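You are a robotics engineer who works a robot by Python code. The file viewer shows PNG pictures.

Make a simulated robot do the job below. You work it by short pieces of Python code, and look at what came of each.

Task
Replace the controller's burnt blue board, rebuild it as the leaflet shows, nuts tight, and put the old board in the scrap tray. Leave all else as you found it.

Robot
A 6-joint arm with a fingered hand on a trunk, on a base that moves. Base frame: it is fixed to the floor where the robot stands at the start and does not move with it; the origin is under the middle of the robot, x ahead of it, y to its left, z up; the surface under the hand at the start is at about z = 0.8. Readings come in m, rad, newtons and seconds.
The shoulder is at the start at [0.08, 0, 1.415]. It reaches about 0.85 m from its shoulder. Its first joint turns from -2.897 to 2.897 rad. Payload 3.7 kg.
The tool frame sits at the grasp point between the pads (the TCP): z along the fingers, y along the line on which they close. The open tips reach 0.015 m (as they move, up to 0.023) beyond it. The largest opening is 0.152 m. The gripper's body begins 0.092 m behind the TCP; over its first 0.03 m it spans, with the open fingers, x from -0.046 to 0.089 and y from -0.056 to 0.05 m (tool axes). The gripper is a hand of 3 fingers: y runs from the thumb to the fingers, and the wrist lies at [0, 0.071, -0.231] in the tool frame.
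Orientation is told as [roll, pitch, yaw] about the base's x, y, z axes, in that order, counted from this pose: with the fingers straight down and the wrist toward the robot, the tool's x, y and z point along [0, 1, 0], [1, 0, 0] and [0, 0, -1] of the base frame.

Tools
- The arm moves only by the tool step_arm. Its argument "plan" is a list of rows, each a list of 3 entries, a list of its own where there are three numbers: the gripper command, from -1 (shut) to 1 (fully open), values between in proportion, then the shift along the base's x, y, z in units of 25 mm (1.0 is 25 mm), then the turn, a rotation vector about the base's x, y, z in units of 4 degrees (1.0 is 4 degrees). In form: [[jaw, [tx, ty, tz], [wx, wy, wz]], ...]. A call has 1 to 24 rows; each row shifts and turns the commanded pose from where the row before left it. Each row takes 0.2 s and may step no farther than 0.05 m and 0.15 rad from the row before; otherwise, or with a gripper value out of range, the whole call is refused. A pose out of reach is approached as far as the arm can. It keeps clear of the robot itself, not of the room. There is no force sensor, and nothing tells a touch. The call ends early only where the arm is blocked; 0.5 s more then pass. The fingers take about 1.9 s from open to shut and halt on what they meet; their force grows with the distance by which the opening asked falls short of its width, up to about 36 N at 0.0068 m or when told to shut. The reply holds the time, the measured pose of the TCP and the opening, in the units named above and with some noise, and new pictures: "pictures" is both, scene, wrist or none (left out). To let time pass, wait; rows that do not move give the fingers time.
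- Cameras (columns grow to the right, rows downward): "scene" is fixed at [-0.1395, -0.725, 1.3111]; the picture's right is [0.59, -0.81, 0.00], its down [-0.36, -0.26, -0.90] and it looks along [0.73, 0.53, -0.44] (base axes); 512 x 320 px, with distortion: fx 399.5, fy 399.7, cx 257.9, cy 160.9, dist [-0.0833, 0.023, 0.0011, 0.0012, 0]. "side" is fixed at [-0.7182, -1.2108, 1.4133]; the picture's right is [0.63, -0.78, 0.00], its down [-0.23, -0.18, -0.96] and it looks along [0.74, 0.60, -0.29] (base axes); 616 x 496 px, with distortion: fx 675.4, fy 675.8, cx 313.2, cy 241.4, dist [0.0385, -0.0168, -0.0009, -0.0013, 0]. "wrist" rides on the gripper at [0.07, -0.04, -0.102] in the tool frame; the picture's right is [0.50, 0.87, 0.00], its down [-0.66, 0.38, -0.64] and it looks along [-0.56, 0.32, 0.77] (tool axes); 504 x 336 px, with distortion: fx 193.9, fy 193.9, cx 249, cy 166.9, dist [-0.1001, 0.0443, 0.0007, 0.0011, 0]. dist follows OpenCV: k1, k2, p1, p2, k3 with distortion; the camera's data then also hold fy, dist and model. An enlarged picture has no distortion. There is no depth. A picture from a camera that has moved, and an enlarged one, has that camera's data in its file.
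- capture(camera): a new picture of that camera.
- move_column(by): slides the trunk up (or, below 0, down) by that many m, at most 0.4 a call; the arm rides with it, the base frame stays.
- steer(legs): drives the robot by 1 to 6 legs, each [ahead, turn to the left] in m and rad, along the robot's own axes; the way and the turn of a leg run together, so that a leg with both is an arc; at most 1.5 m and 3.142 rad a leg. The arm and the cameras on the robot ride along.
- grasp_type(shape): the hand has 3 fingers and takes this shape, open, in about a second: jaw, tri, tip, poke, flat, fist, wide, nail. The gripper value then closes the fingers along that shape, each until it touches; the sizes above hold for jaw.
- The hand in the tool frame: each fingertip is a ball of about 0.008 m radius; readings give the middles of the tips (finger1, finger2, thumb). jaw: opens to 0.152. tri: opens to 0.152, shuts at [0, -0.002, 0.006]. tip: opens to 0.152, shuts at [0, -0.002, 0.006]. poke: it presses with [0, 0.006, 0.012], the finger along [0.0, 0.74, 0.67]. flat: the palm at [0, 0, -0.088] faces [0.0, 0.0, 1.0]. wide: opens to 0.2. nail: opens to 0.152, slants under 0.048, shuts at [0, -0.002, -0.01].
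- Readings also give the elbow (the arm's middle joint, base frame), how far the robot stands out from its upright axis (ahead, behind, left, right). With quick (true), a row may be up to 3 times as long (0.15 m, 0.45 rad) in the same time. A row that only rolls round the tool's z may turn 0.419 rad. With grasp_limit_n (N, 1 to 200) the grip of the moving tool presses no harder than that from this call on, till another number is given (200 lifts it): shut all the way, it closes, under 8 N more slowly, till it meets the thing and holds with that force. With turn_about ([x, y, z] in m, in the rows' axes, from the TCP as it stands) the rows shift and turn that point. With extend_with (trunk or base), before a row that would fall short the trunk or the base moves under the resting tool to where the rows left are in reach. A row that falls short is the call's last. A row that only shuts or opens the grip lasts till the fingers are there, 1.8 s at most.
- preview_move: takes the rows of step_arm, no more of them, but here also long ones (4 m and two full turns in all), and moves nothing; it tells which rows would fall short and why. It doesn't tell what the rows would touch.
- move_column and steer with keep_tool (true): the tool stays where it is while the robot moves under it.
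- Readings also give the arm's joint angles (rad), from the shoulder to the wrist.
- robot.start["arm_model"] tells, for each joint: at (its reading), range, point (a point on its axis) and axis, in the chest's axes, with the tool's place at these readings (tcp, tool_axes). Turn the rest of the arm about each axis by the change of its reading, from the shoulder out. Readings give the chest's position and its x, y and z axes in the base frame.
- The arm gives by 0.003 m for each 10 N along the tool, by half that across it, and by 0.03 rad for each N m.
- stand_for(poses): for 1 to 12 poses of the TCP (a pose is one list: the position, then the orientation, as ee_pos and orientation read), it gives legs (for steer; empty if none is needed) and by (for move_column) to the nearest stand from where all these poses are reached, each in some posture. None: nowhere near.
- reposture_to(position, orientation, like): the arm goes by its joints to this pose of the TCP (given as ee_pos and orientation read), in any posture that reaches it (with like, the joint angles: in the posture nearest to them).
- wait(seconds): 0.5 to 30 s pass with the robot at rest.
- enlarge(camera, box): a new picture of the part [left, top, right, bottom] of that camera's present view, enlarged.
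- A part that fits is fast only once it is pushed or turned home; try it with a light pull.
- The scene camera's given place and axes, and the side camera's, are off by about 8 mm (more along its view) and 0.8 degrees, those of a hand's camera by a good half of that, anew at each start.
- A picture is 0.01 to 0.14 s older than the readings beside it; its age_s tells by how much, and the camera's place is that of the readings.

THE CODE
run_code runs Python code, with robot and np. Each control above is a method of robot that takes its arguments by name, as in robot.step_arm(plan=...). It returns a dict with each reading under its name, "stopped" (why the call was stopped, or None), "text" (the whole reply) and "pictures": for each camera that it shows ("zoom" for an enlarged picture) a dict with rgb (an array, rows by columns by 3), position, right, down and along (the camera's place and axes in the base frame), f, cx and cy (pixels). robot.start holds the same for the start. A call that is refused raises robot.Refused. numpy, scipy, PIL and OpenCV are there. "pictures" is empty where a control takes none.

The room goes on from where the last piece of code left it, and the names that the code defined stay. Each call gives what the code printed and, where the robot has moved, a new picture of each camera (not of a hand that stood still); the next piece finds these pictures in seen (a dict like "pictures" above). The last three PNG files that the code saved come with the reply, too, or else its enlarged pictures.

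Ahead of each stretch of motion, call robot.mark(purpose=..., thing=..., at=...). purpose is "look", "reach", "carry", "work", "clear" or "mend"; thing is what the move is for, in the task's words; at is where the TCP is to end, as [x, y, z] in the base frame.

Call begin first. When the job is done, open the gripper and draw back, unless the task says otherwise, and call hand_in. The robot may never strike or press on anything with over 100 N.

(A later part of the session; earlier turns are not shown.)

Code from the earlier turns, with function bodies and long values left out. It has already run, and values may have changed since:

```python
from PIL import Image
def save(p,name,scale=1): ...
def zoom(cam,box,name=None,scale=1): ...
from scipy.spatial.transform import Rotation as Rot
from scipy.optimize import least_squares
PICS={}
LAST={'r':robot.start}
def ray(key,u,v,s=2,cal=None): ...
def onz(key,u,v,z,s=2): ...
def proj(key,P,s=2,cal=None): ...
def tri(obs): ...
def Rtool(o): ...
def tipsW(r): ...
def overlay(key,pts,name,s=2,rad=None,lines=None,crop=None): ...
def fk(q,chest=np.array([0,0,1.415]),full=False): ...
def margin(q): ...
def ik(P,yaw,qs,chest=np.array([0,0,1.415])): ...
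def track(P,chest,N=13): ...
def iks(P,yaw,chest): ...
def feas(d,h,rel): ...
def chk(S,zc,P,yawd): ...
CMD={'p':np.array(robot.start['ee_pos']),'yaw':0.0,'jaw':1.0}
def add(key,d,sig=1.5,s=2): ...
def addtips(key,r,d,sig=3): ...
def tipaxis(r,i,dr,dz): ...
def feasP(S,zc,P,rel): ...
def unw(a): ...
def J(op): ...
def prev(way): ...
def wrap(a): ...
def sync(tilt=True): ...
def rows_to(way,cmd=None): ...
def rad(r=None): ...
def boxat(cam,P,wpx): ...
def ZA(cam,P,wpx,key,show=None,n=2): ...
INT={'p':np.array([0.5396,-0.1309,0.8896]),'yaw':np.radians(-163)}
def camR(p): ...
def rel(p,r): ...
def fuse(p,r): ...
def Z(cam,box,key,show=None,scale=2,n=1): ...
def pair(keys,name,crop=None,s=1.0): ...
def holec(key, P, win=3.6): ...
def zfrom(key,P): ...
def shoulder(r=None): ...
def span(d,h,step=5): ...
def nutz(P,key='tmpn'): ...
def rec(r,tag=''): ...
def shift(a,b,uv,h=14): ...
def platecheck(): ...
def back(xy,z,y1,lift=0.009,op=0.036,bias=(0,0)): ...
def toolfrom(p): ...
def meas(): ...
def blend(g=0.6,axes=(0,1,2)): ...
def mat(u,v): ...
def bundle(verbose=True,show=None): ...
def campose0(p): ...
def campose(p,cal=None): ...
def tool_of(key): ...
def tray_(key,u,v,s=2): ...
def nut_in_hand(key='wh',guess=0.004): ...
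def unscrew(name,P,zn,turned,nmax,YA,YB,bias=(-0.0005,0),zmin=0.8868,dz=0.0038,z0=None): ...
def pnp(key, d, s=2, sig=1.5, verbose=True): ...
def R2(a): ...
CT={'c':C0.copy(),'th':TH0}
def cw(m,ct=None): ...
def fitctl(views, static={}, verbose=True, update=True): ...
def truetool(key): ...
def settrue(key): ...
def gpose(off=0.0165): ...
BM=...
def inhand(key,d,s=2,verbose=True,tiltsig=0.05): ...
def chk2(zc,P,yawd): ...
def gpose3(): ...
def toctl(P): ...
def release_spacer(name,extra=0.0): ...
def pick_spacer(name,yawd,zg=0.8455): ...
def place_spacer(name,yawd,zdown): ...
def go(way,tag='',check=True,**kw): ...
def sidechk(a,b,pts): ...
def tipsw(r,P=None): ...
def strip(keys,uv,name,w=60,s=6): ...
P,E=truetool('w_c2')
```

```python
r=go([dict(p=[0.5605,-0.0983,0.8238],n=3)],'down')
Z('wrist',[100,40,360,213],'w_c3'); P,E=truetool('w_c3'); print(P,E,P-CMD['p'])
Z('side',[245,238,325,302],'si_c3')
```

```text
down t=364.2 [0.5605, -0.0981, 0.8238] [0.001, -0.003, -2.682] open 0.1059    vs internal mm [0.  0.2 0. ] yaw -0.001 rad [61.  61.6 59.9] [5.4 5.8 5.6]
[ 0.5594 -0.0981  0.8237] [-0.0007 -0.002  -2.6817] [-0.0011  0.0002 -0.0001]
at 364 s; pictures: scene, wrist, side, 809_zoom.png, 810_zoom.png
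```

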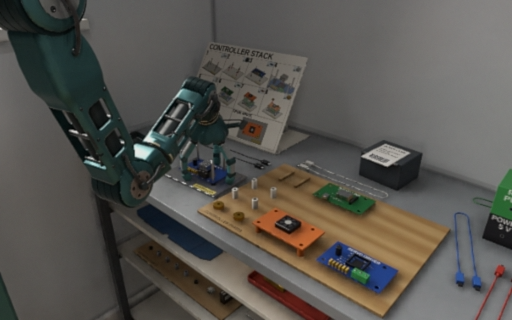

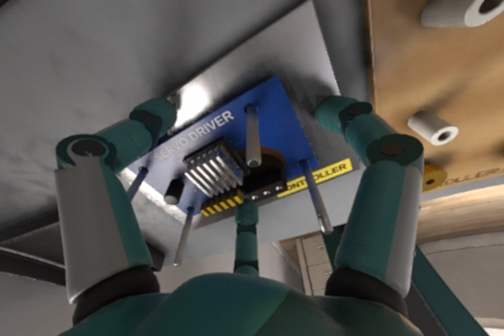

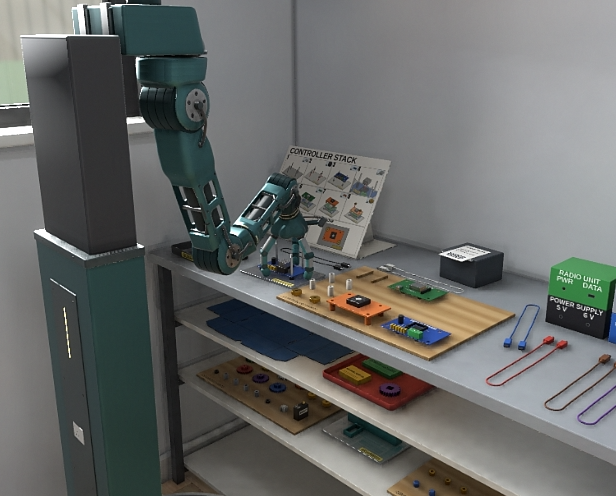

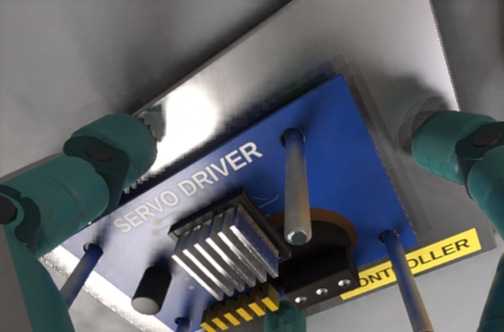

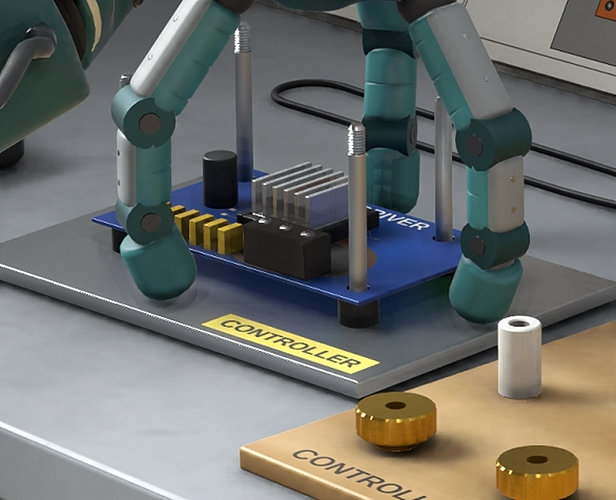

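```python
r=go([dict(jaw=J(0.083),n=1)],'close',grasp_limit_n=8)
Z('wrist',[100,40,360,213],'w_c4'); P,E=truetool('w_c4'); print(P,E,P-CMD['p'])
Z('side',[245,238,325,302],'si_c4')
PT=dict(FL=(190,440),FR=(716,606),cap=(440,315),term=(610,540),hs=(620,330))
sidechk('si_c3','si_c4',PT)
```

```text
close t=365.5 [0.5601, -0.0999, 0.823] [-0.002, -0.004, -2.682] open 0.0832    vs internal mm [-0.4 -1.6 -0.8] yaw -0.001 rad [48.1 49.7 51.3] [5.6 6.1 5.3]
[ 0.5593 -0.0999  0.824 ] [-0.0014 -0.0037 -2.6831] [-0.0012 -0.0016  0.0002]
{'FL': [0.73, 0.0, 0.97], 'FR': [0.47, -2.27, 0.95], 'cap': [-0.55, -0.89, 0.99], 'term': [-0.66, -2.09, 0.93], 'hs': [-1.64, -0.92, 0.96]}
at 366 s; pictures: scene, wrist, side, 813_zoom.png, 814_zoom.png
```

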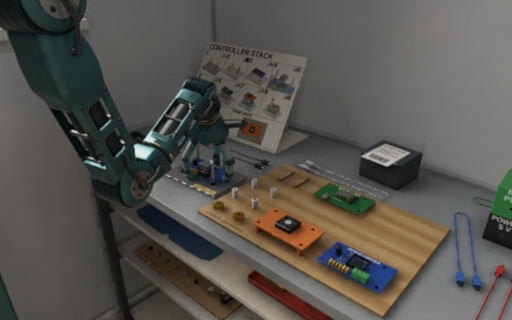

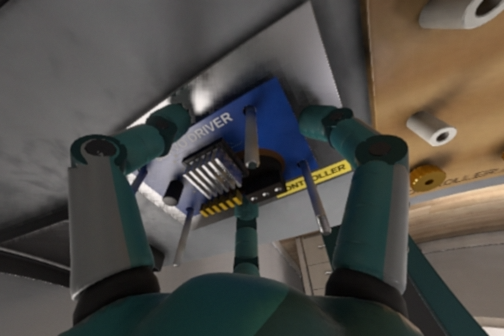

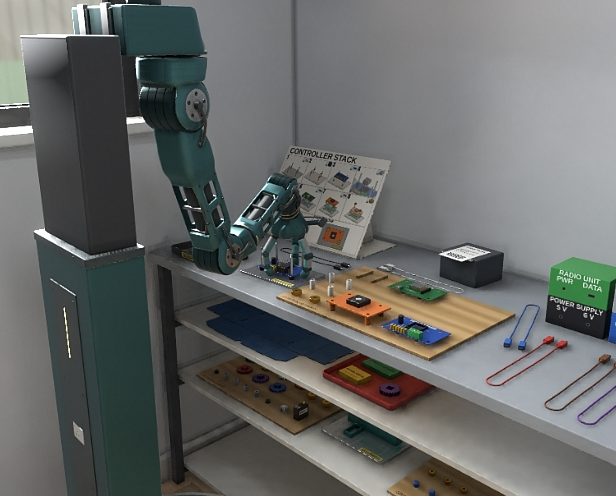

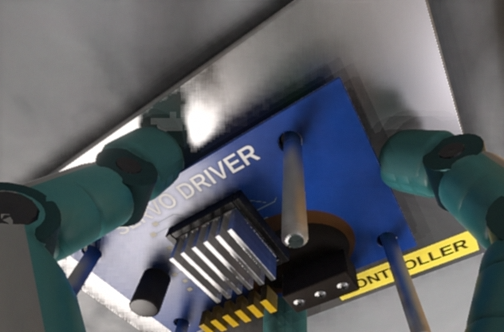

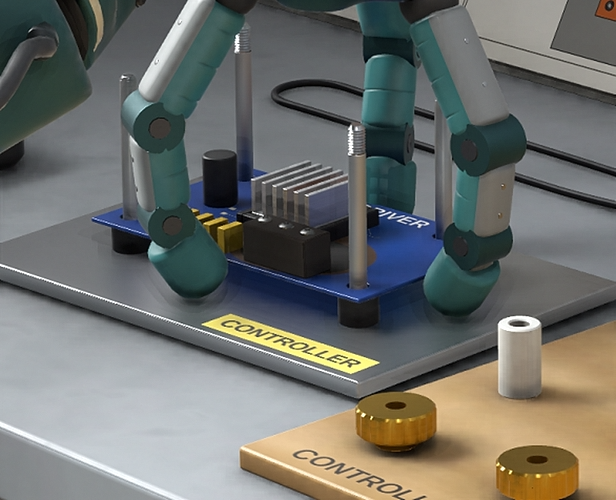

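```python
r=go([dict(dp=[-0.0008,-0.0025,0.004],n=2)],'lift')
Z('wrist',[100,40,360,213],'w_c5'); P,E=truetool('w_c5'); print(P,E,P-CMD['p'])
Z('side',[245,238,325,302],'si_c5')
sidechk('si_c3','si_c5',PT)
```

```text
lift t=366.4 [0.5614, -0.1007, 0.8271] [0.002, 0.0, -2.683] open 0.0752    vs internal mm [ 1.7  0.1 -0.7] yaw -0.002 rad [42.6 42.9 47.9] [5.9 4.4 6.1]
[ 0.5611 -0.1003  0.8266] [ 0.0013  0.0003 -2.6825] [ 0.0014  0.0005 -0.0012]
{'FL': [1.83, -1.07, 0.6], 'FR': [-4.81, -0.05, 0.74], 'cap': [3.72, -2.37, 0.82], 'term': [-12.0, 12.0, -0.09], 'hs': [-12.0, -11.0, 0.17]}
at 366 s; pictures: scene, wrist, side, 818_zoom.png, 819_zoom.png
```

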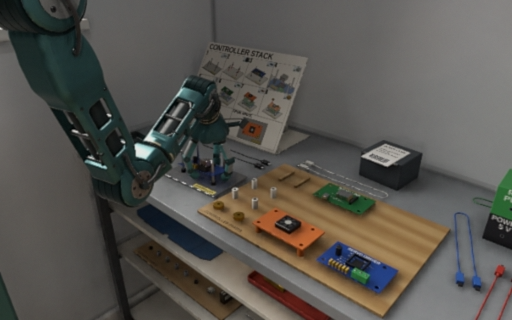

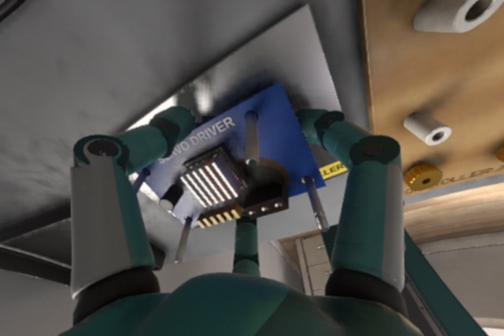

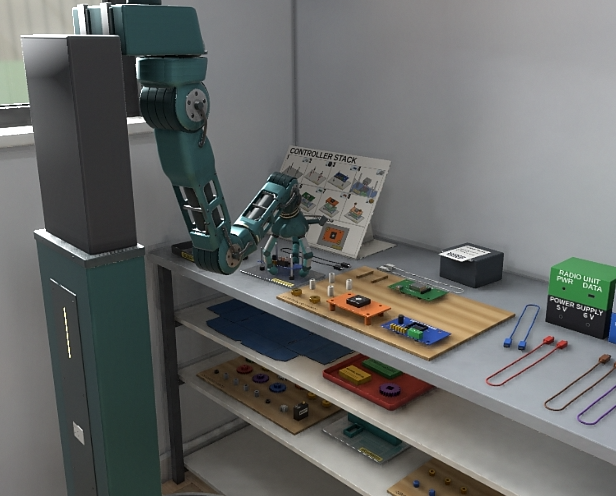

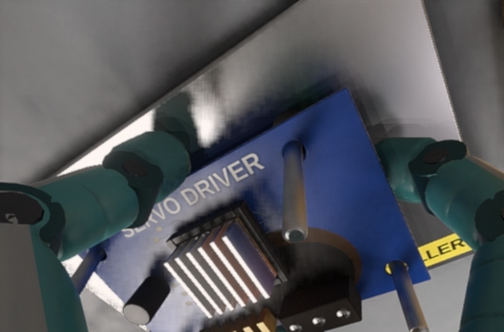

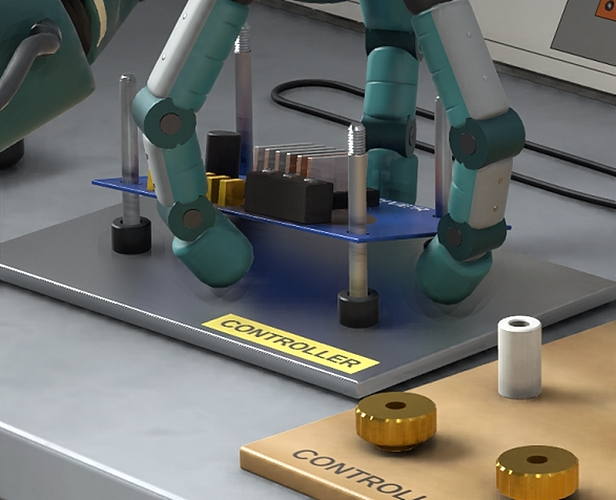

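```python
Z('side',[250,250,320,290],'si_c6','a.png')
ZA('scene',cw([0,0,0.0])*[1,1,0]+[0,0,0.83],86,'sc_c6','b.png')
Z('wrist',[120,70,350,240],'w_c6','c.png')
print(BM.keys())
```

```text
dict_keys(['hFL', 'hFR', 'hBL', 'hBR', 'cFL', 'cFR', 'cBL', 'cBR', 'fan'])
at 366 s; pictures: a.png, b.png, c.png
```

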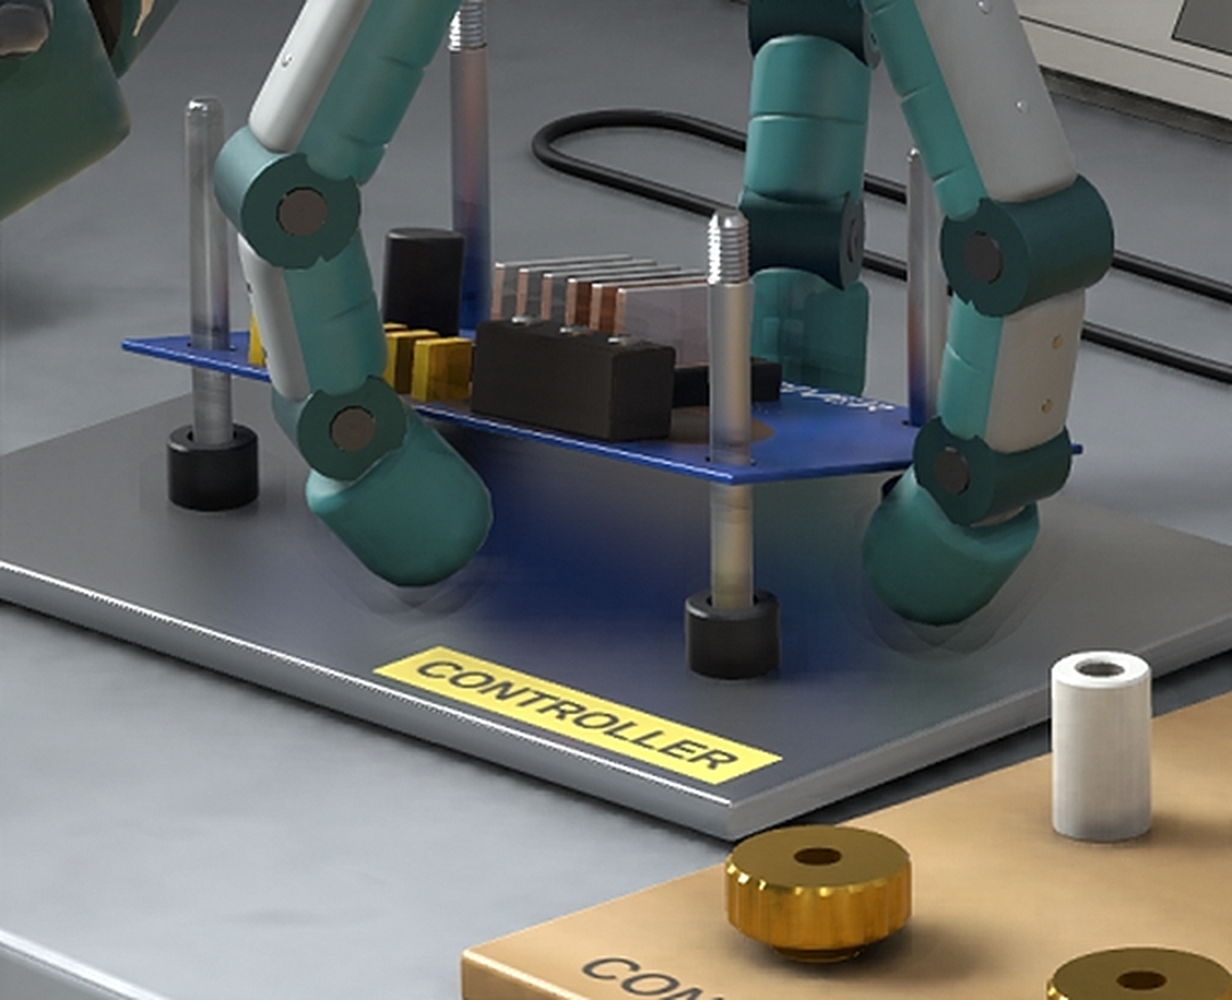

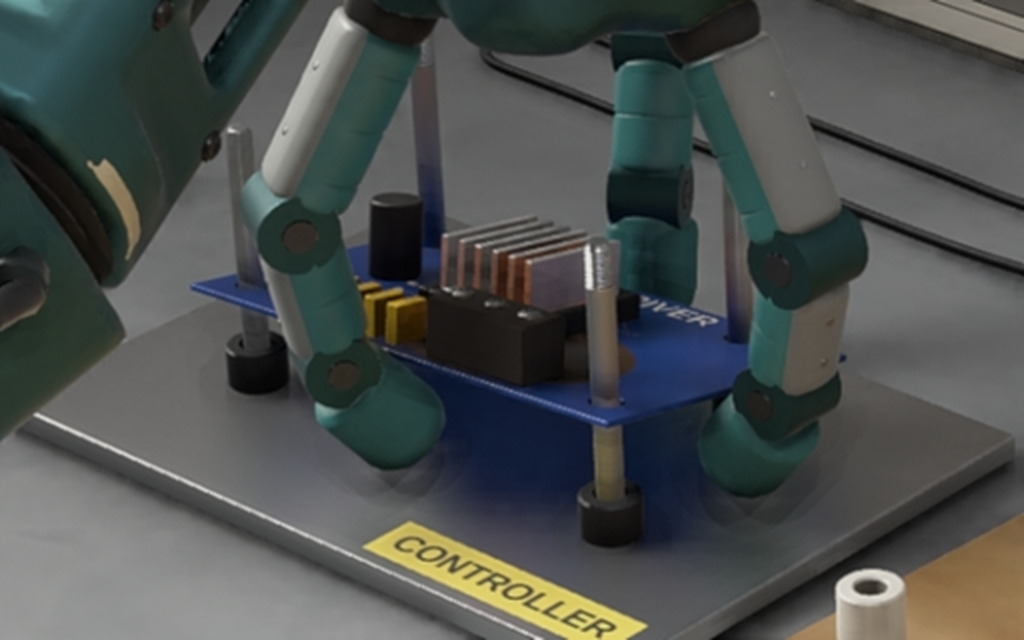

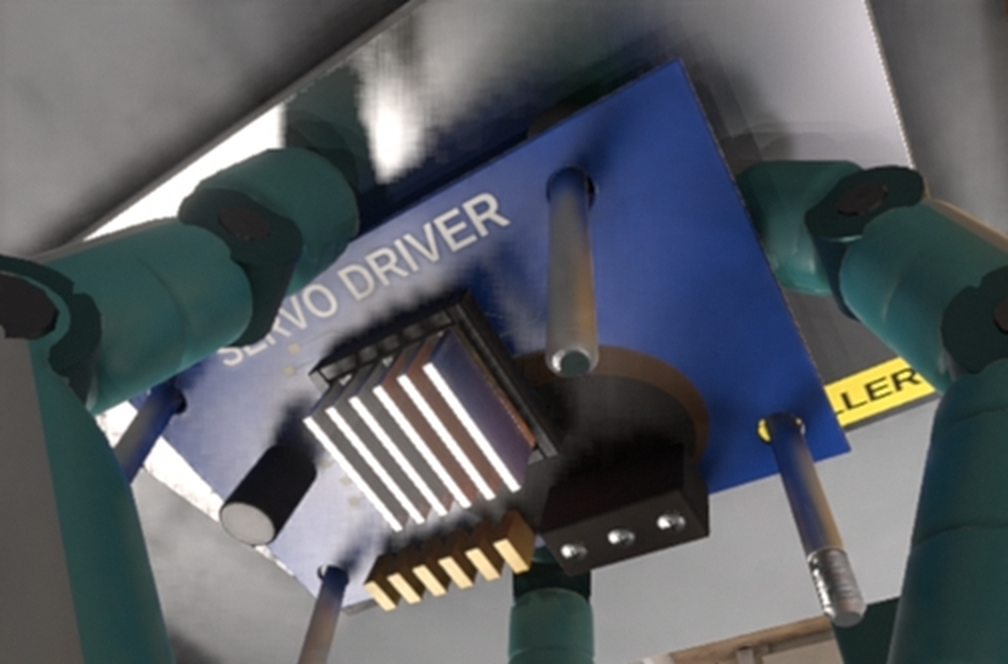

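```python
def boardpose(views,x0=None,verbose=True,sig=None):
    # views: {key:{name|tuple:uv}}; returns centre, rotvec-as-euler (world)
    def Rm(x): return Rot.from_euler('xyz',x[3:]).as_matrix()
    def e(x):
        out=[]
        for k,d in views.items():
            X=np.array([BM[n] if isinstance(n,str) else n for n in d]); uv=np.array(list(d.values()),float)
            Y=x[:3]+X@Rm(x).T
            out.append((np.array([proj(k,y,2) for y in Y])-uv).ravel()/((sig or {}).get(k,1.5)))
        return np.concatenate(out)
    r=least_squares(e,x0 if x0 is not None else np.r_[CT['c'],0.83,0,0,CT['th']],x_scale=1e-3)
    if verbose:
        print('centre',r.x[:3].round(4),'rpy deg',np.degrees(r.x[3:]).round(2),'rms %.1f'%np.sqrt((r.fun**2).mean()),'sd',np.round(np.sqrt(np.diag(np.linalg.pinv(r.jac.T@r.jac)))*[1e3,1e3,1e3,57,57,57],2))
    return r.x,Rm(r.x)
print(BM)
x,Rb=boardpose({'si_c6':dict(cFL=(122,340),cFR=(733,474),cBR=(1082,446)),'sc_c6':dict(cFL=(191,286),cFR=(611,419),cBR=(846,355)),'w_c6':dict(cBR=(682,59),cFR=(849,450),hBR=(574,188),hFR=(781,430))})
for n in ['hFL','hFR','hBL','hBR','cFL','cFR','cBL','cBR']: print(n,(x[:3]+Rb@BM[n]).round(4), (x[:3]+Rb@BM[n]-cw('p'+n[1:]))[:2].round(4) if n[0]=='h' else '')
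T=tipsw(LAST['r'],truetool('w_c6')[0]); print('tips in board frame',((T-x[:3])@Rb*1000).round(1))
```

```text
{'hFL': (-0.0278, 0.055, 0), 'hFR': (-0.0278, -0.055, 0), 'hBL': (0.0278, 0.055, 0), 'hBR': (0.0278, -0.042, 0), 'cFL': (-0.0375, 0.065, 0), 'cFR': (-0.0375, -0.065, 0), 'cBL': (0.0375, 0.065, 0), 'cBR': (0.0375, -0.065, 0), 'fan': (0, 0, 0.012)}
centre [ 0.5616 -0.0775  0.8304] rpy deg [-3.95 11.27 -4.24] rms 1.1 sd [0.15 0.1  0.14 0.12 0.19 0.12]
hFL [ 0.5378 -0.0207  0.8321] [ 0.0008 -0.0005]
hFR [ 0.5311 -0.1302  0.8396] [ 0.0008 -0.0003]
hBL [ 0.5922 -0.0247  0.8213] [-0.0008 -0.0011]
hBR [ 0.5863 -0.1213  0.8278] [-0.0007 -0.0009]
cFL [ 0.5289 -0.01    0.8334] 
cFR [ 0.521  -0.1395  0.8421] 
cBL [ 0.6022 -0.0155  0.8187] 
cBR [ 0.5944 -0.1449  0.8275] 
tips in board frame [[  3.6 -64.7 -13.6]
 [-33.7  -0.4 -15.2]
 [ 43.9   0.9  -1.3]]
at 366 s; pictures: none, as the robot has not moved
```

```python
r=go([dict(p=[0.5607,-0.1005,0.8236],n=2)],'down')
Z('wrist',[120,70,350,240],'w_c7','c.png'); P,E=truetool('w_c7'); print(P,E,P-CMD['p'])
Z('side',[250,250,320,290],'si_c7','a.png')
Z('side',[235,222,338,305],'tmp',show=False); sidechk('si_s0','tmp',dict(plFL=(72,596),plFR=(675,793),plBR=(1078,641)))
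```

```text
down t=367.1 [0.5608, -0.1021, 0.8231] [0.0, 0.0, -2.683] open 0.0788    vs internal mm [ 0.1 -1.6 -0.5] yaw -0.002 rad [46.4 46.2 48.9] [6.4 5.  6.3]
[ 0.5606 -0.101   0.8234] [ 0.0006 -0.0002 -2.6834] [-0.0001 -0.0005 -0.0002]
{'plFL': [-0.03, 0.0, 0.86], 'plFR': [-0.02, -0.02, 0.97], 'plBR': [0.02, 0.02, 0.99]}
at 367 s; pictures: scene, wrist, side, c.png, a.png
```

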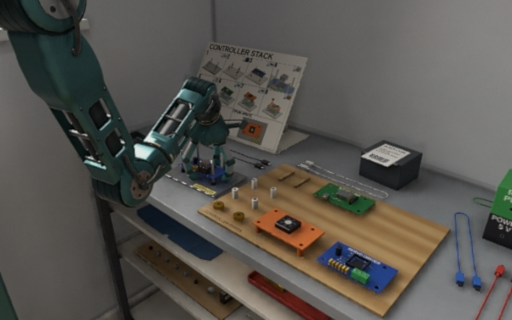

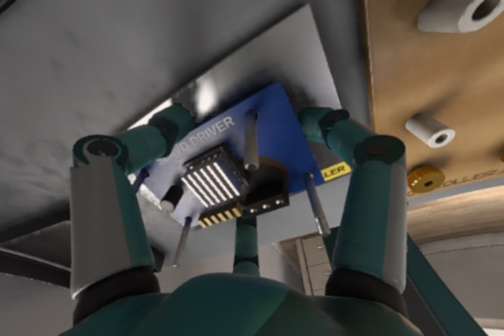

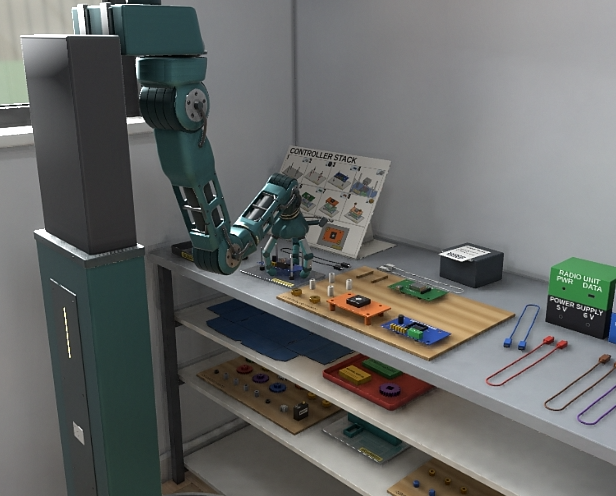

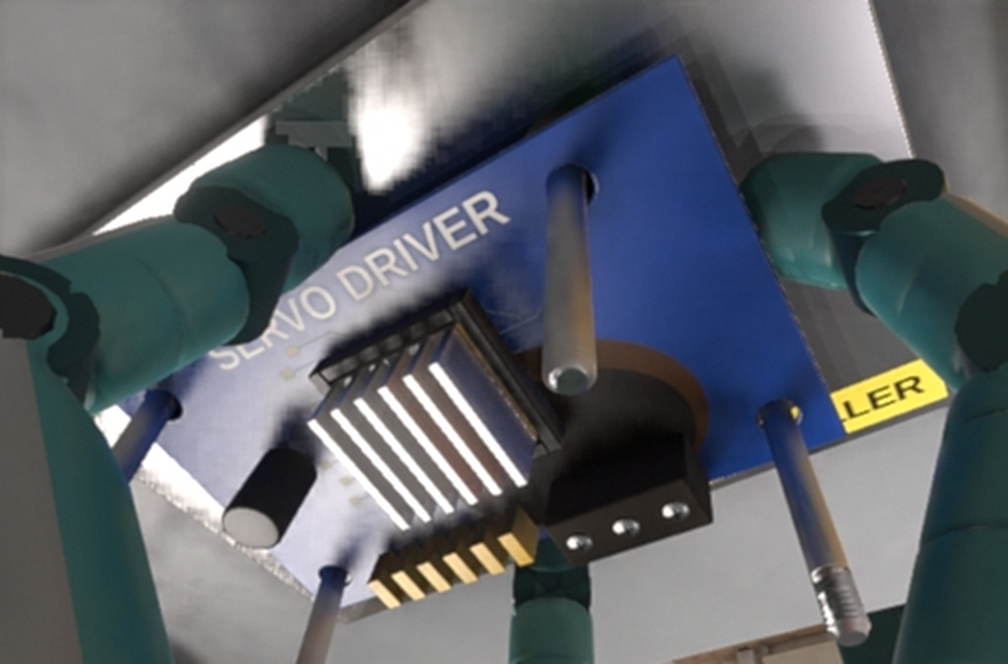

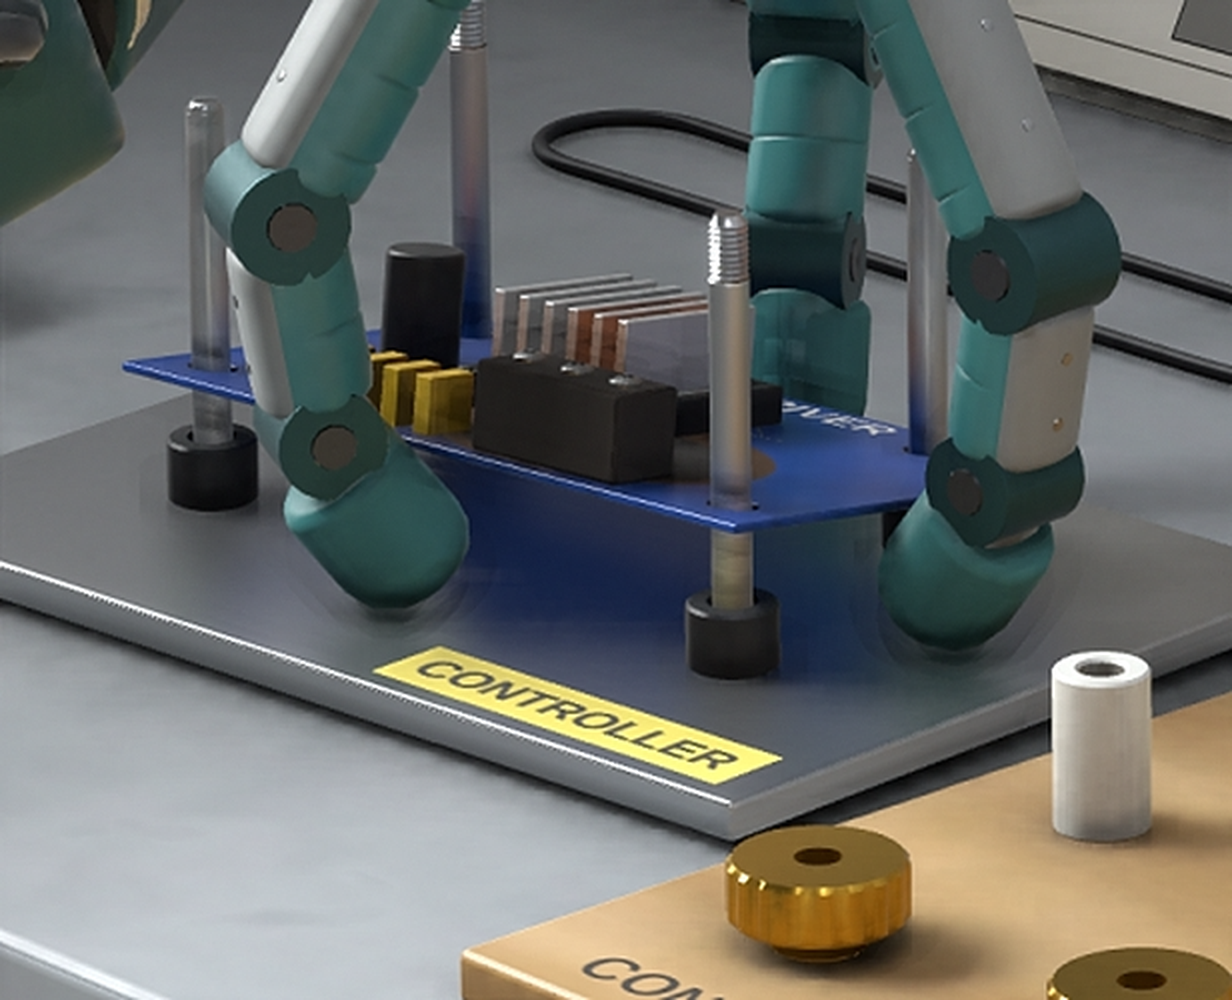

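```python
x,Rb=boardpose({'si_c7':dict(cFL=(123,362),cFR=(736,524)),'w_c7':dict(cBR=(676,55),cFR=(846,438),hBR=(572,185),hFR=(780,414),cFL=(343,618))})
def report(x,Rb,key):
    for n in ['hFL','hFR','hBL','hBR']: print(n,(x[:3]+Rb@BM[n]).round(4), ((x[:3]+Rb@BM[n]-cw('p'+n[1:]))[:2]*1000).round(1))
    T=tipsw(LAST['r'],truetool(key)[0]); print('tips in board frame',((T-x[:3])@Rb*1000).round(1).tolist())
report(x,Rb,'w_c7')
```

```text
centre [ 0.5596 -0.0782  0.8247] rpy deg [-1.77 12.76 -3.16] rms 2.1 sd [0.23 0.11 0.53 0.13 0.84 0.12]
hFL [ 0.5352 -0.0217  0.8291] [-1.8 -1.6]
hFR [ 0.5299 -0.1316  0.8325] [-0.4 -1.6]
hBL [ 0.5893 -0.0247  0.8169] [-3.6 -1.1]
hBR [ 0.5846 -0.1216  0.8198] [-2.3 -1.2]
tips in board frame [[3.8, -68.9, -9.1], [-35.3, 1.0, -14.4], [45.6, 0.9, 2.6]]
at 367 s; pictures: none, as the robot has not moved
```

```python
ZA('scene',cw([0,0,0.0])*[1,1,0]+[0,0,0.83],86,'sc_c7','b.png')
x,Rb=boardpose({'si_c7':dict(cFL=(123,362),cFR=(736,524)),'w_c7':dict(cBR=(676,55),cFR=(846,438),hBR=(572,185),hFR=(780,414))})
report(x,Rb,'w_c7')
print(truetool('w_c6'),truetool('w_c7'))
```

```text
centre [ 0.5606 -0.078   0.8252] rpy deg [-1.98 11.52 -3.78] rms 0.9 sd [0.27 0.11 0.5  0.14 0.81 0.14]
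hFL [ 0.5366 -0.0214  0.8288] [-0.4 -1.2]
hFR [ 0.5302 -0.1311  0.8326] [-0.1 -1.2]
hBL [ 0.591  -0.025   0.8177] [-1.9 -1.4]
hBR [ 0.5853 -0.1217  0.821 ] [-1.7 -1.3]
tips in board frame [[3.5, -69.0, -10.0], [-36.5, 0.5, -14.3], [44.8, 1.2, 1.0]]
(array([ 0.5611, -0.1003,  0.8266]), array([ 0.0013,  0.0003, -2.6825])) (array([ 0.5606, -0.101 ,  0.8234]), array([ 0.0006, -0.0002, -2.6834]))
at 367 s; pictures: b.png
```

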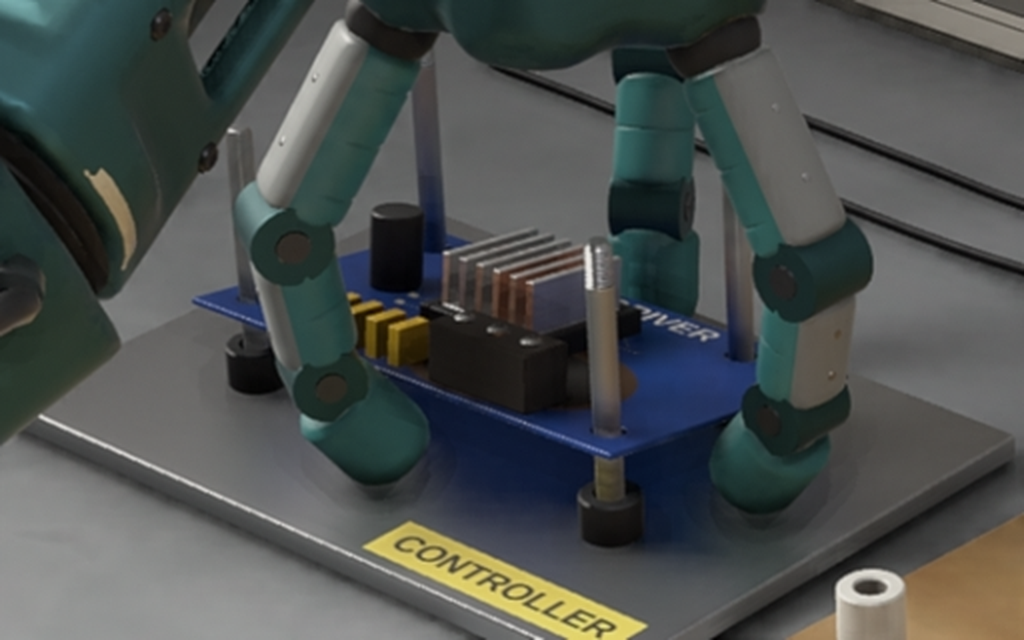

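```python
for k,p in PICS.items():
    r=p.get('r')
    if r and r['opening']>0.11 and not k.startswith('w'): print(k,r['clock'],r['ee_pos'],np.round(r['orientation'],2),r['opening'],p['rgb'].shape,round(p['f']))
print(robot.start['opening'],robot.start['ee_pos'],robot.start['orientation'],robot.start['fingertips'])
print([k for k in robot.start['pictures']], [k for k in PICS][:40])
```

```text
si_o0 255.9 [0.587, -0.0769, 0.9021] [ 0.    0.   -2.14] 0.1208 (500, 616, 3) 4039
si_o3 262.4 [0.5856, -0.074, 0.8668] [ 0.    0.   -2.13] 0.1405 (500, 616, 3) 4042
sc_o3 262.4 [0.5856, -0.074, 0.8668] [ 0.    0.   -2.13] 0.1405 (320, 512, 3) 1766
si_g0 280.0 [0.578, -0.0778, 0.9057] [ 0.    0.   -2.16] 0.1247 (500, 616, 3) 4042
0.1518 [0.3945, -0.4506, 1.0504] [-0.001, -0.001, 0.001] [[0.0725, 0.042, 0.0052], [-0.0734, 0.0417, 0.006], [-0.0003, -0.0839, 0.0057]]
['scene', 'wrist', 'side'] ['sc0', 'si0', 'sc_new', 'si_new', 'w_new', 'sc_rest', 'sc_tray', 'si_mat', 'sc_t0', 'si_t0', 'w_t0', 'si_base', 'sc_edge', 'w1', 'si_leaf', 'si_t1', 'sc_t1', 'w2', 'w3', 'si3', 'sc3', 'w3b', 'si3b', 'sc3b', 'w3c', 'si3c', 'tmp', 'si4', 'w4', 'si5', 'w5', 'w5b', 'si6', 'w6', 'si7', 'w7', 'si8', 'w8', 'si9', 'w9']
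at 367 s; pictures: none, as the robot has not moved
```

```python
def fgrid(key,az,name,s=2,rs=(30,40,50,60,70,80,90,100),zs=(16,6,-4,-14,-24,-34,-44,-54,-64,-74)):
    r=PICS[key]['r']; P=np.array(r['ee_pos']); y=r['orientation'][2]+np.radians(az); d=np.array([np.cos(y),np.sin(y),0])
    L=[[P+d*a/1e3-[0,0,zs[0]/1e3],P+d*a/1e3-[0,0,zs[-1]/1e3]] for a in rs]+[[P+d*rs[0]/1e3-[0,0,z/1e3],P+d*rs[-1]/1e3-[0,0,z/1e3]] for z in zs]
    overlay(key,list(tipsw(r)),name,s=s,rad=0.008,lines=L)
fgrid('si_o3',60,'a.png')
fgrid('si_c3',-60,'b.png')
```

```text
at 367 s; pictures: a.png, b.png
```

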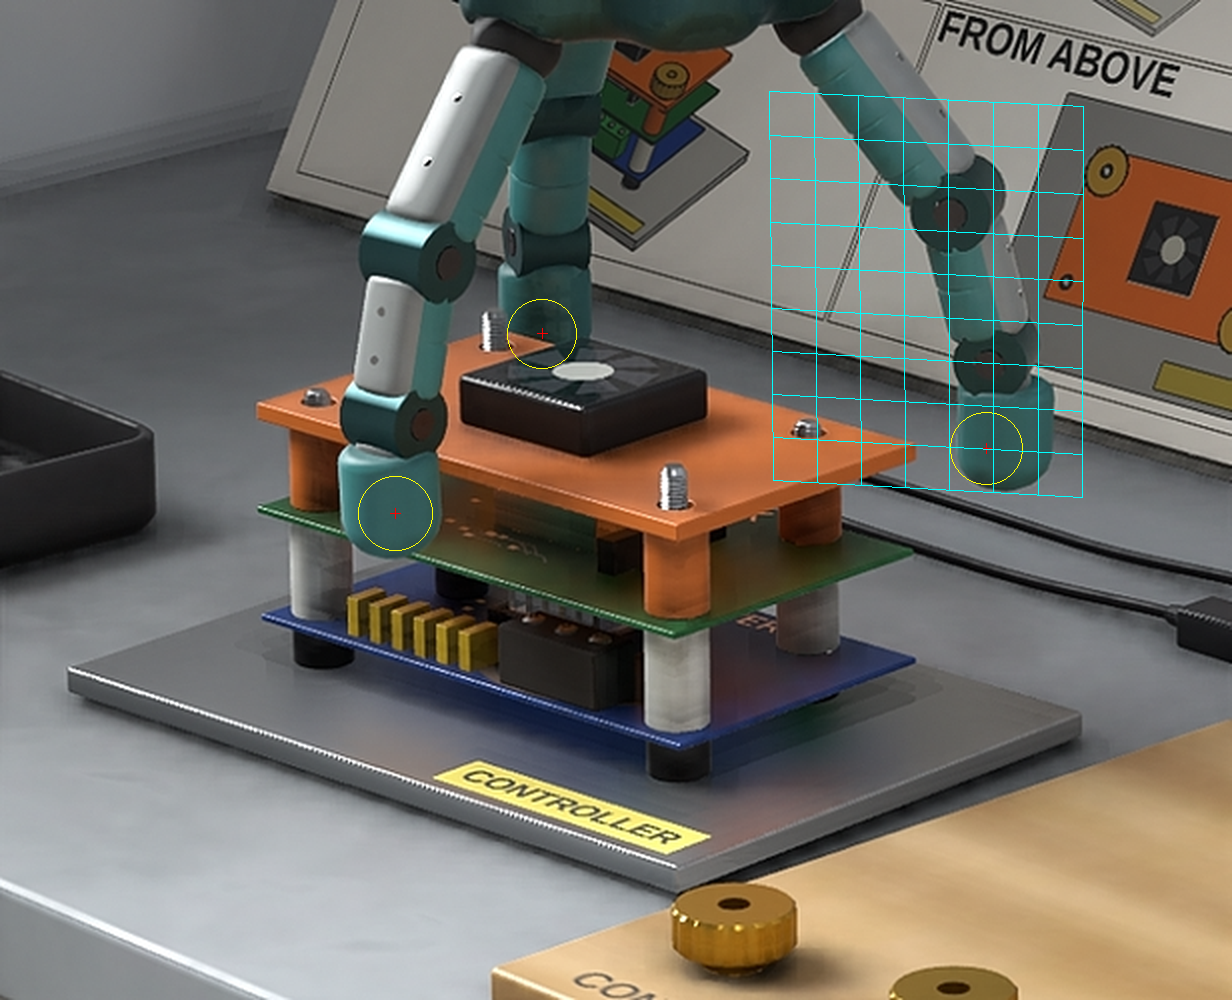

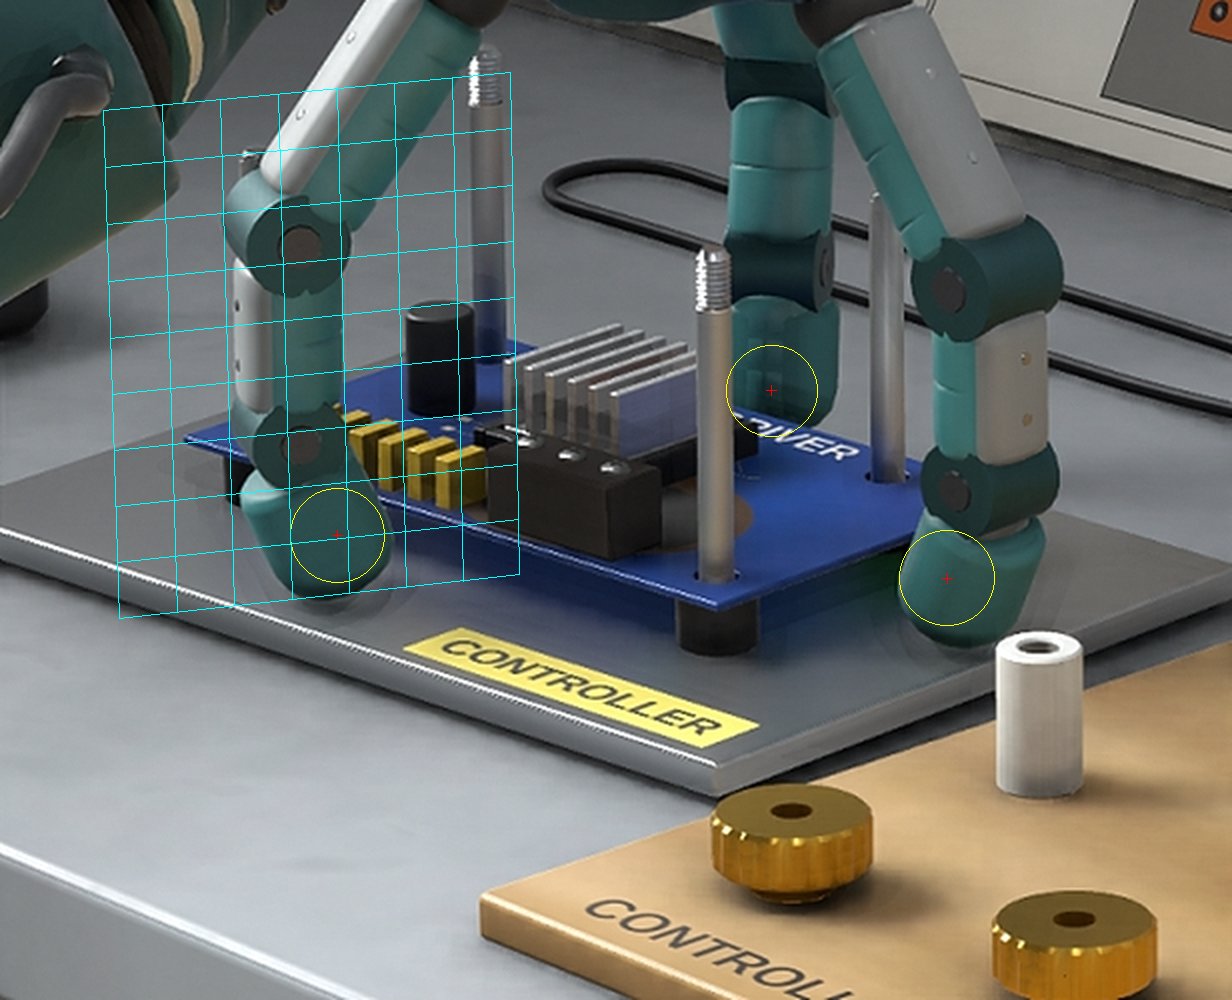

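```python
robot.mark(purpose='mend',thing='burnt blue board',at=[0.5607,-0.099,0.825])
r=go([dict(jaw=J(o),n=1) for o in (0.087,0.091,0.096)]+[dict(jaw=J(0.108),dp=[0,0.002,0.002],n=2)],'let down')
Z('side',[245,238,325,302],'si_c8'); sidechk('si_c3','si_c8',PT)
```

```text
let down t=369.3 [0.5598, -0.0986, 0.8246] [0.002, -0.002, -2.683] open 0.1103    vs internal mm [-0.9 -0.1 -1. ] yaw -0.002 rad [64.7 64.  62.7] [6.4 6.5 5.6]
{'FL': [-0.35, 0.08, 0.98], 'FR': [1.12, 0.84, 0.96], 'cap': [-0.05, 0.27, 0.99], 'term': [-1.17, 0.06, 0.96], 'hs': [-2.0, 0.97, 0.97]}
at 369 s; pictures: scene, wrist, side, 837_zoom.png
```

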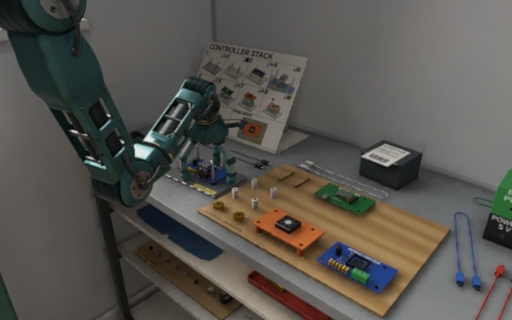

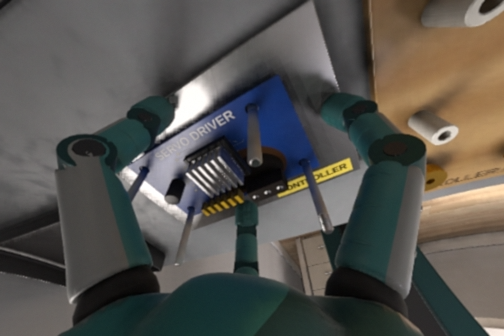

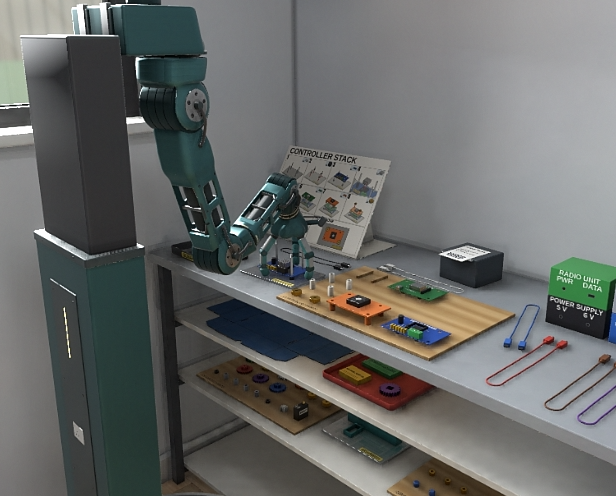

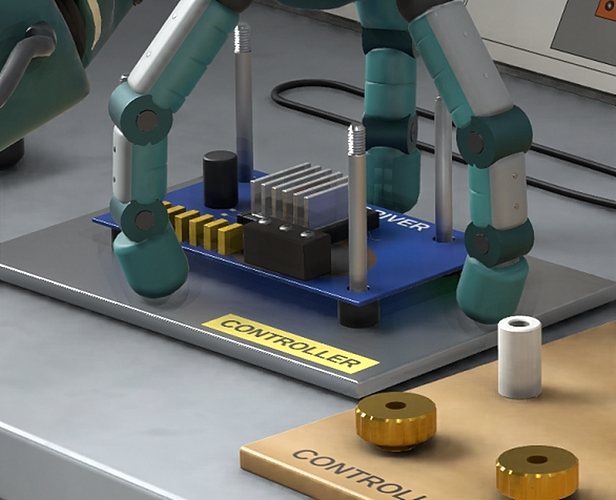

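```python
CMD['T']=np.zeros(2)
OPMAX={'v':0.152}
def J(op): return float(np.clip(2*op/OPMAX['v']-1,-1,1))
def Rof(yaw,T): return Rot.from_rotvec([T[0],T[1],0])*Rot.from_rotvec([0,0,yaw])
def rows2(way,cmd=None):
    c=dict(cmd or CMD); c['p']=np.array(c['p'],float); c['T']=np.array(c['T'],float); rows=[]; states=[]
    for w in way:
        p=np.array(w.get('p',c['p']),float)+np.array(w.get('dp',[0,0,0]))
        if 'z' in w: p[2]=w['z']
        y=w.get('yaw',c['yaw'])+w.get('dyaw',0); j=w.get('jaw',c['jaw']); T=np.array(w.get('T',c['T']),float)+np.array(w.get('dT',[0,0]))
        ang=(Rof(y,T)*Rof(c['yaw'],c['T']).inv()).magnitude(); ang=max(ang,abs(y-c['yaw']))
        n=w.get('n') or max(1,int(np.ceil(max(np.linalg.norm(p-c['p'])/w.get('v',0.03),ang/w.get('w',0.13))-1e-6)))
        if w.get('ease') and not w.get('n') and n>=2: n+=1
        prof=np.ones(n)
        if w.get('ease') and n>=3: prof[0]=prof[-1]=0.5
        s=np.r_[0,np.cumsum(prof)/prof.sum()]
        for k in range(n):
            a,b=s[k],s[k+1]
            Ra=Rof(c['yaw']+a*(y-c['yaw']),c['T']+a*(T-c['T'])); Rb_=Rof(c['yaw']+b*(y-c['yaw']),c['T']+b*(T-c['T']))
            rows.append([float(j),((p-c['p'])*(b-a)/0.025).tolist(),((Rb_*Ra.inv()).as_rotvec()/np.radians(4)).tolist()])
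            states.append(dict(p=c['p']+b*(p-c['p']),yaw=c['yaw']+b*(y-c['yaw']),T=c['T']+b*(T-c['T']),jaw=j))
        c.update(p=p,yaw=y,jaw=j,T=T)
    return rows,states
def yawT(eul,near):
    R=Rot.from_euler('xyz',eul); z=R.apply([0,0,1]); ax=np.cross([0,0,1],z); s=np.linalg.norm(ax); T=ax/s*np.arcsin(s) if s>1e-9 else np.zeros(3)
    y=(Rot.from_rotvec(T).inv()*R).as_rotvec()[2]; return near+wrap(y-near),T[:2]
def prev2(way,cmd=None):
    rows,st=rows2(way,cmd); print(len(rows),robot.preview_move(plan=rows[:24])['text'])
def mv(way,tag='',check=True,**kw):
    rows,st=rows2(way)
    for i in range(0,len(rows),24):
        ch=rows[i:i+24]
        if check and any(np.any(np.abs(r[1])>1e-9) or np.any(np.abs(r[2])>1e-9) for r in ch):
            t=robot.preview_move(plan=ch)['text']
            if 'every row is in reach' not in t: raise RuntimeError('not in reach: '+t)
        r=robot.step_arm(plan=ch,**kw)
        if r['stopped']:
            print('STOPPED',r['text']); y,T=yawT(r['orientation'],CMD['yaw']); CMD.update(p=np.array(r['ee_pos']),yaw=y,T=T,jaw=ch[-1][0]); rec(r,tag); raise RuntimeError('stopped')
        CMD.update(st[i+len(ch)-1])
    rec(r,tag); y,T=yawT(r['orientation'],CMD['yaw'])
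    INT['p']=CMD['p'].copy(); INT['yaw']=CMD['yaw']
    print('   vs CMD mm',np.round((np.array(r['ee_pos'])-CMD['p'])*1000,1),'yaw %.3f'%(y-CMD['yaw']),'T',np.round(T-CMD['T'],3),'rad',*rad(r))
    return r
def cet(c,th,tilt=7.0,off=(-0.018,-0.0095)):
    # centre c (xy) and yaw th of the board -> TCP xy, hand yaw, tilt vector (near finger raised)
    az=th+np.radians(15); return np.array(c[:2])+R2(th)@np.array(off), th-np.radians(105), np.radians(tilt)*np.array([-np.sin(az),np.cos(az)])
xy,yw,T=cet(CT['c'],CT['th']); print(xy,np.degrees(yw),T)
prev2([dict(z=0.885),dict(p=[*xy,0.885],yaw=yw,T=T),dict(z=0.826)])
```

```text
[ 0.5431 -0.0852] -108.51577423723886 [-0.0243  0.1197]
11 every row is in reach
fingertips at the last pose, as now bent (base frame): [[0.585, -0.134, 0.814], [0.481, -0.099, 0.826], [0.562, -0.027, 0.815]]
at 369 s; pictures: scene, wrist, side
```

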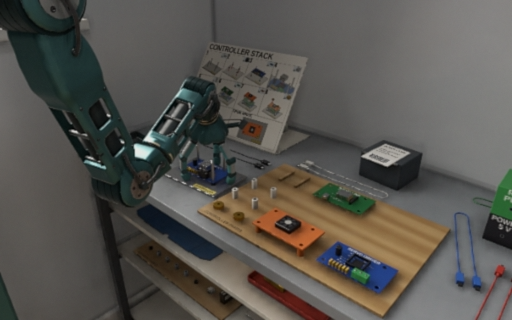

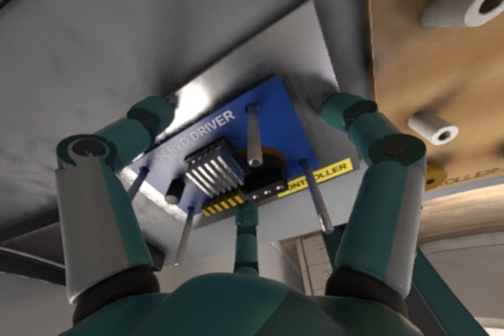

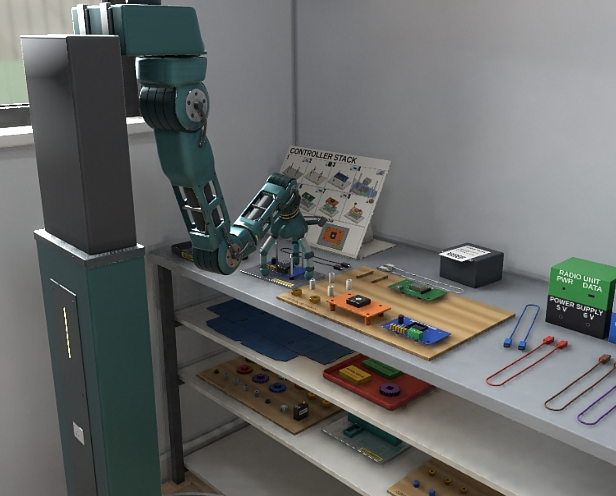

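```python
robot.mark(purpose='mend',thing='burnt blue board',at=[float(xy[0]),float(xy[1]),0.829])
r=mv([dict(z=0.880,jaw=1.0,n=3)],'up')
r=robot.grasp_type(shape='wide'); rec(r,'wide'); OPMAX['v']=0.2; CMD['jaw']=1.0; print(rad())
r=mv([dict(p=[*xy,0.878],yaw=yw,T=T,jaw=J(0.174),ease=True)],'turn')
print(r['fingertips'])
Z('side',[225,200,345,300],'si_d0','a.png')
Z('wrist',[0,0,504,336],'w_d0','b.png')
```

```text
up t=370.4 [0.5602, -0.099, 0.8787] [0.002, 0.0, -2.683] open 0.1508    vs CMD mm [-0.5 -0.5 -1.3] yaw -0.002 T [-0.002 -0.001] rad [84.4 84.3 83.9] [7.3 6.  6.4]
wide t=371.3 [0.5602, -0.0991, 0.8783] [0.002, 0.0, -2.683] open 0.1959 (array([108.3, 108.1, 107.2]), array([ -9.3,  -8.1, -10.6]))
turn t=373.2 [0.543, -0.0859, 0.8761] [-0.108, -0.061, -1.889] open 0.1719    vs CMD mm [-0.1 -0.7 -1.9] yaw 0.002 T [0.    0.002] rad [94.4 94.2 94.4] [0.3 0.2 0.7]
[[0.0818, 0.0471, 0.0003], [-0.0817, 0.0469, 0.0002], [0.0001, -0.0944, 0.0007]]
at 373 s; pictures: scene, wrist, side, a.png, b.png
```

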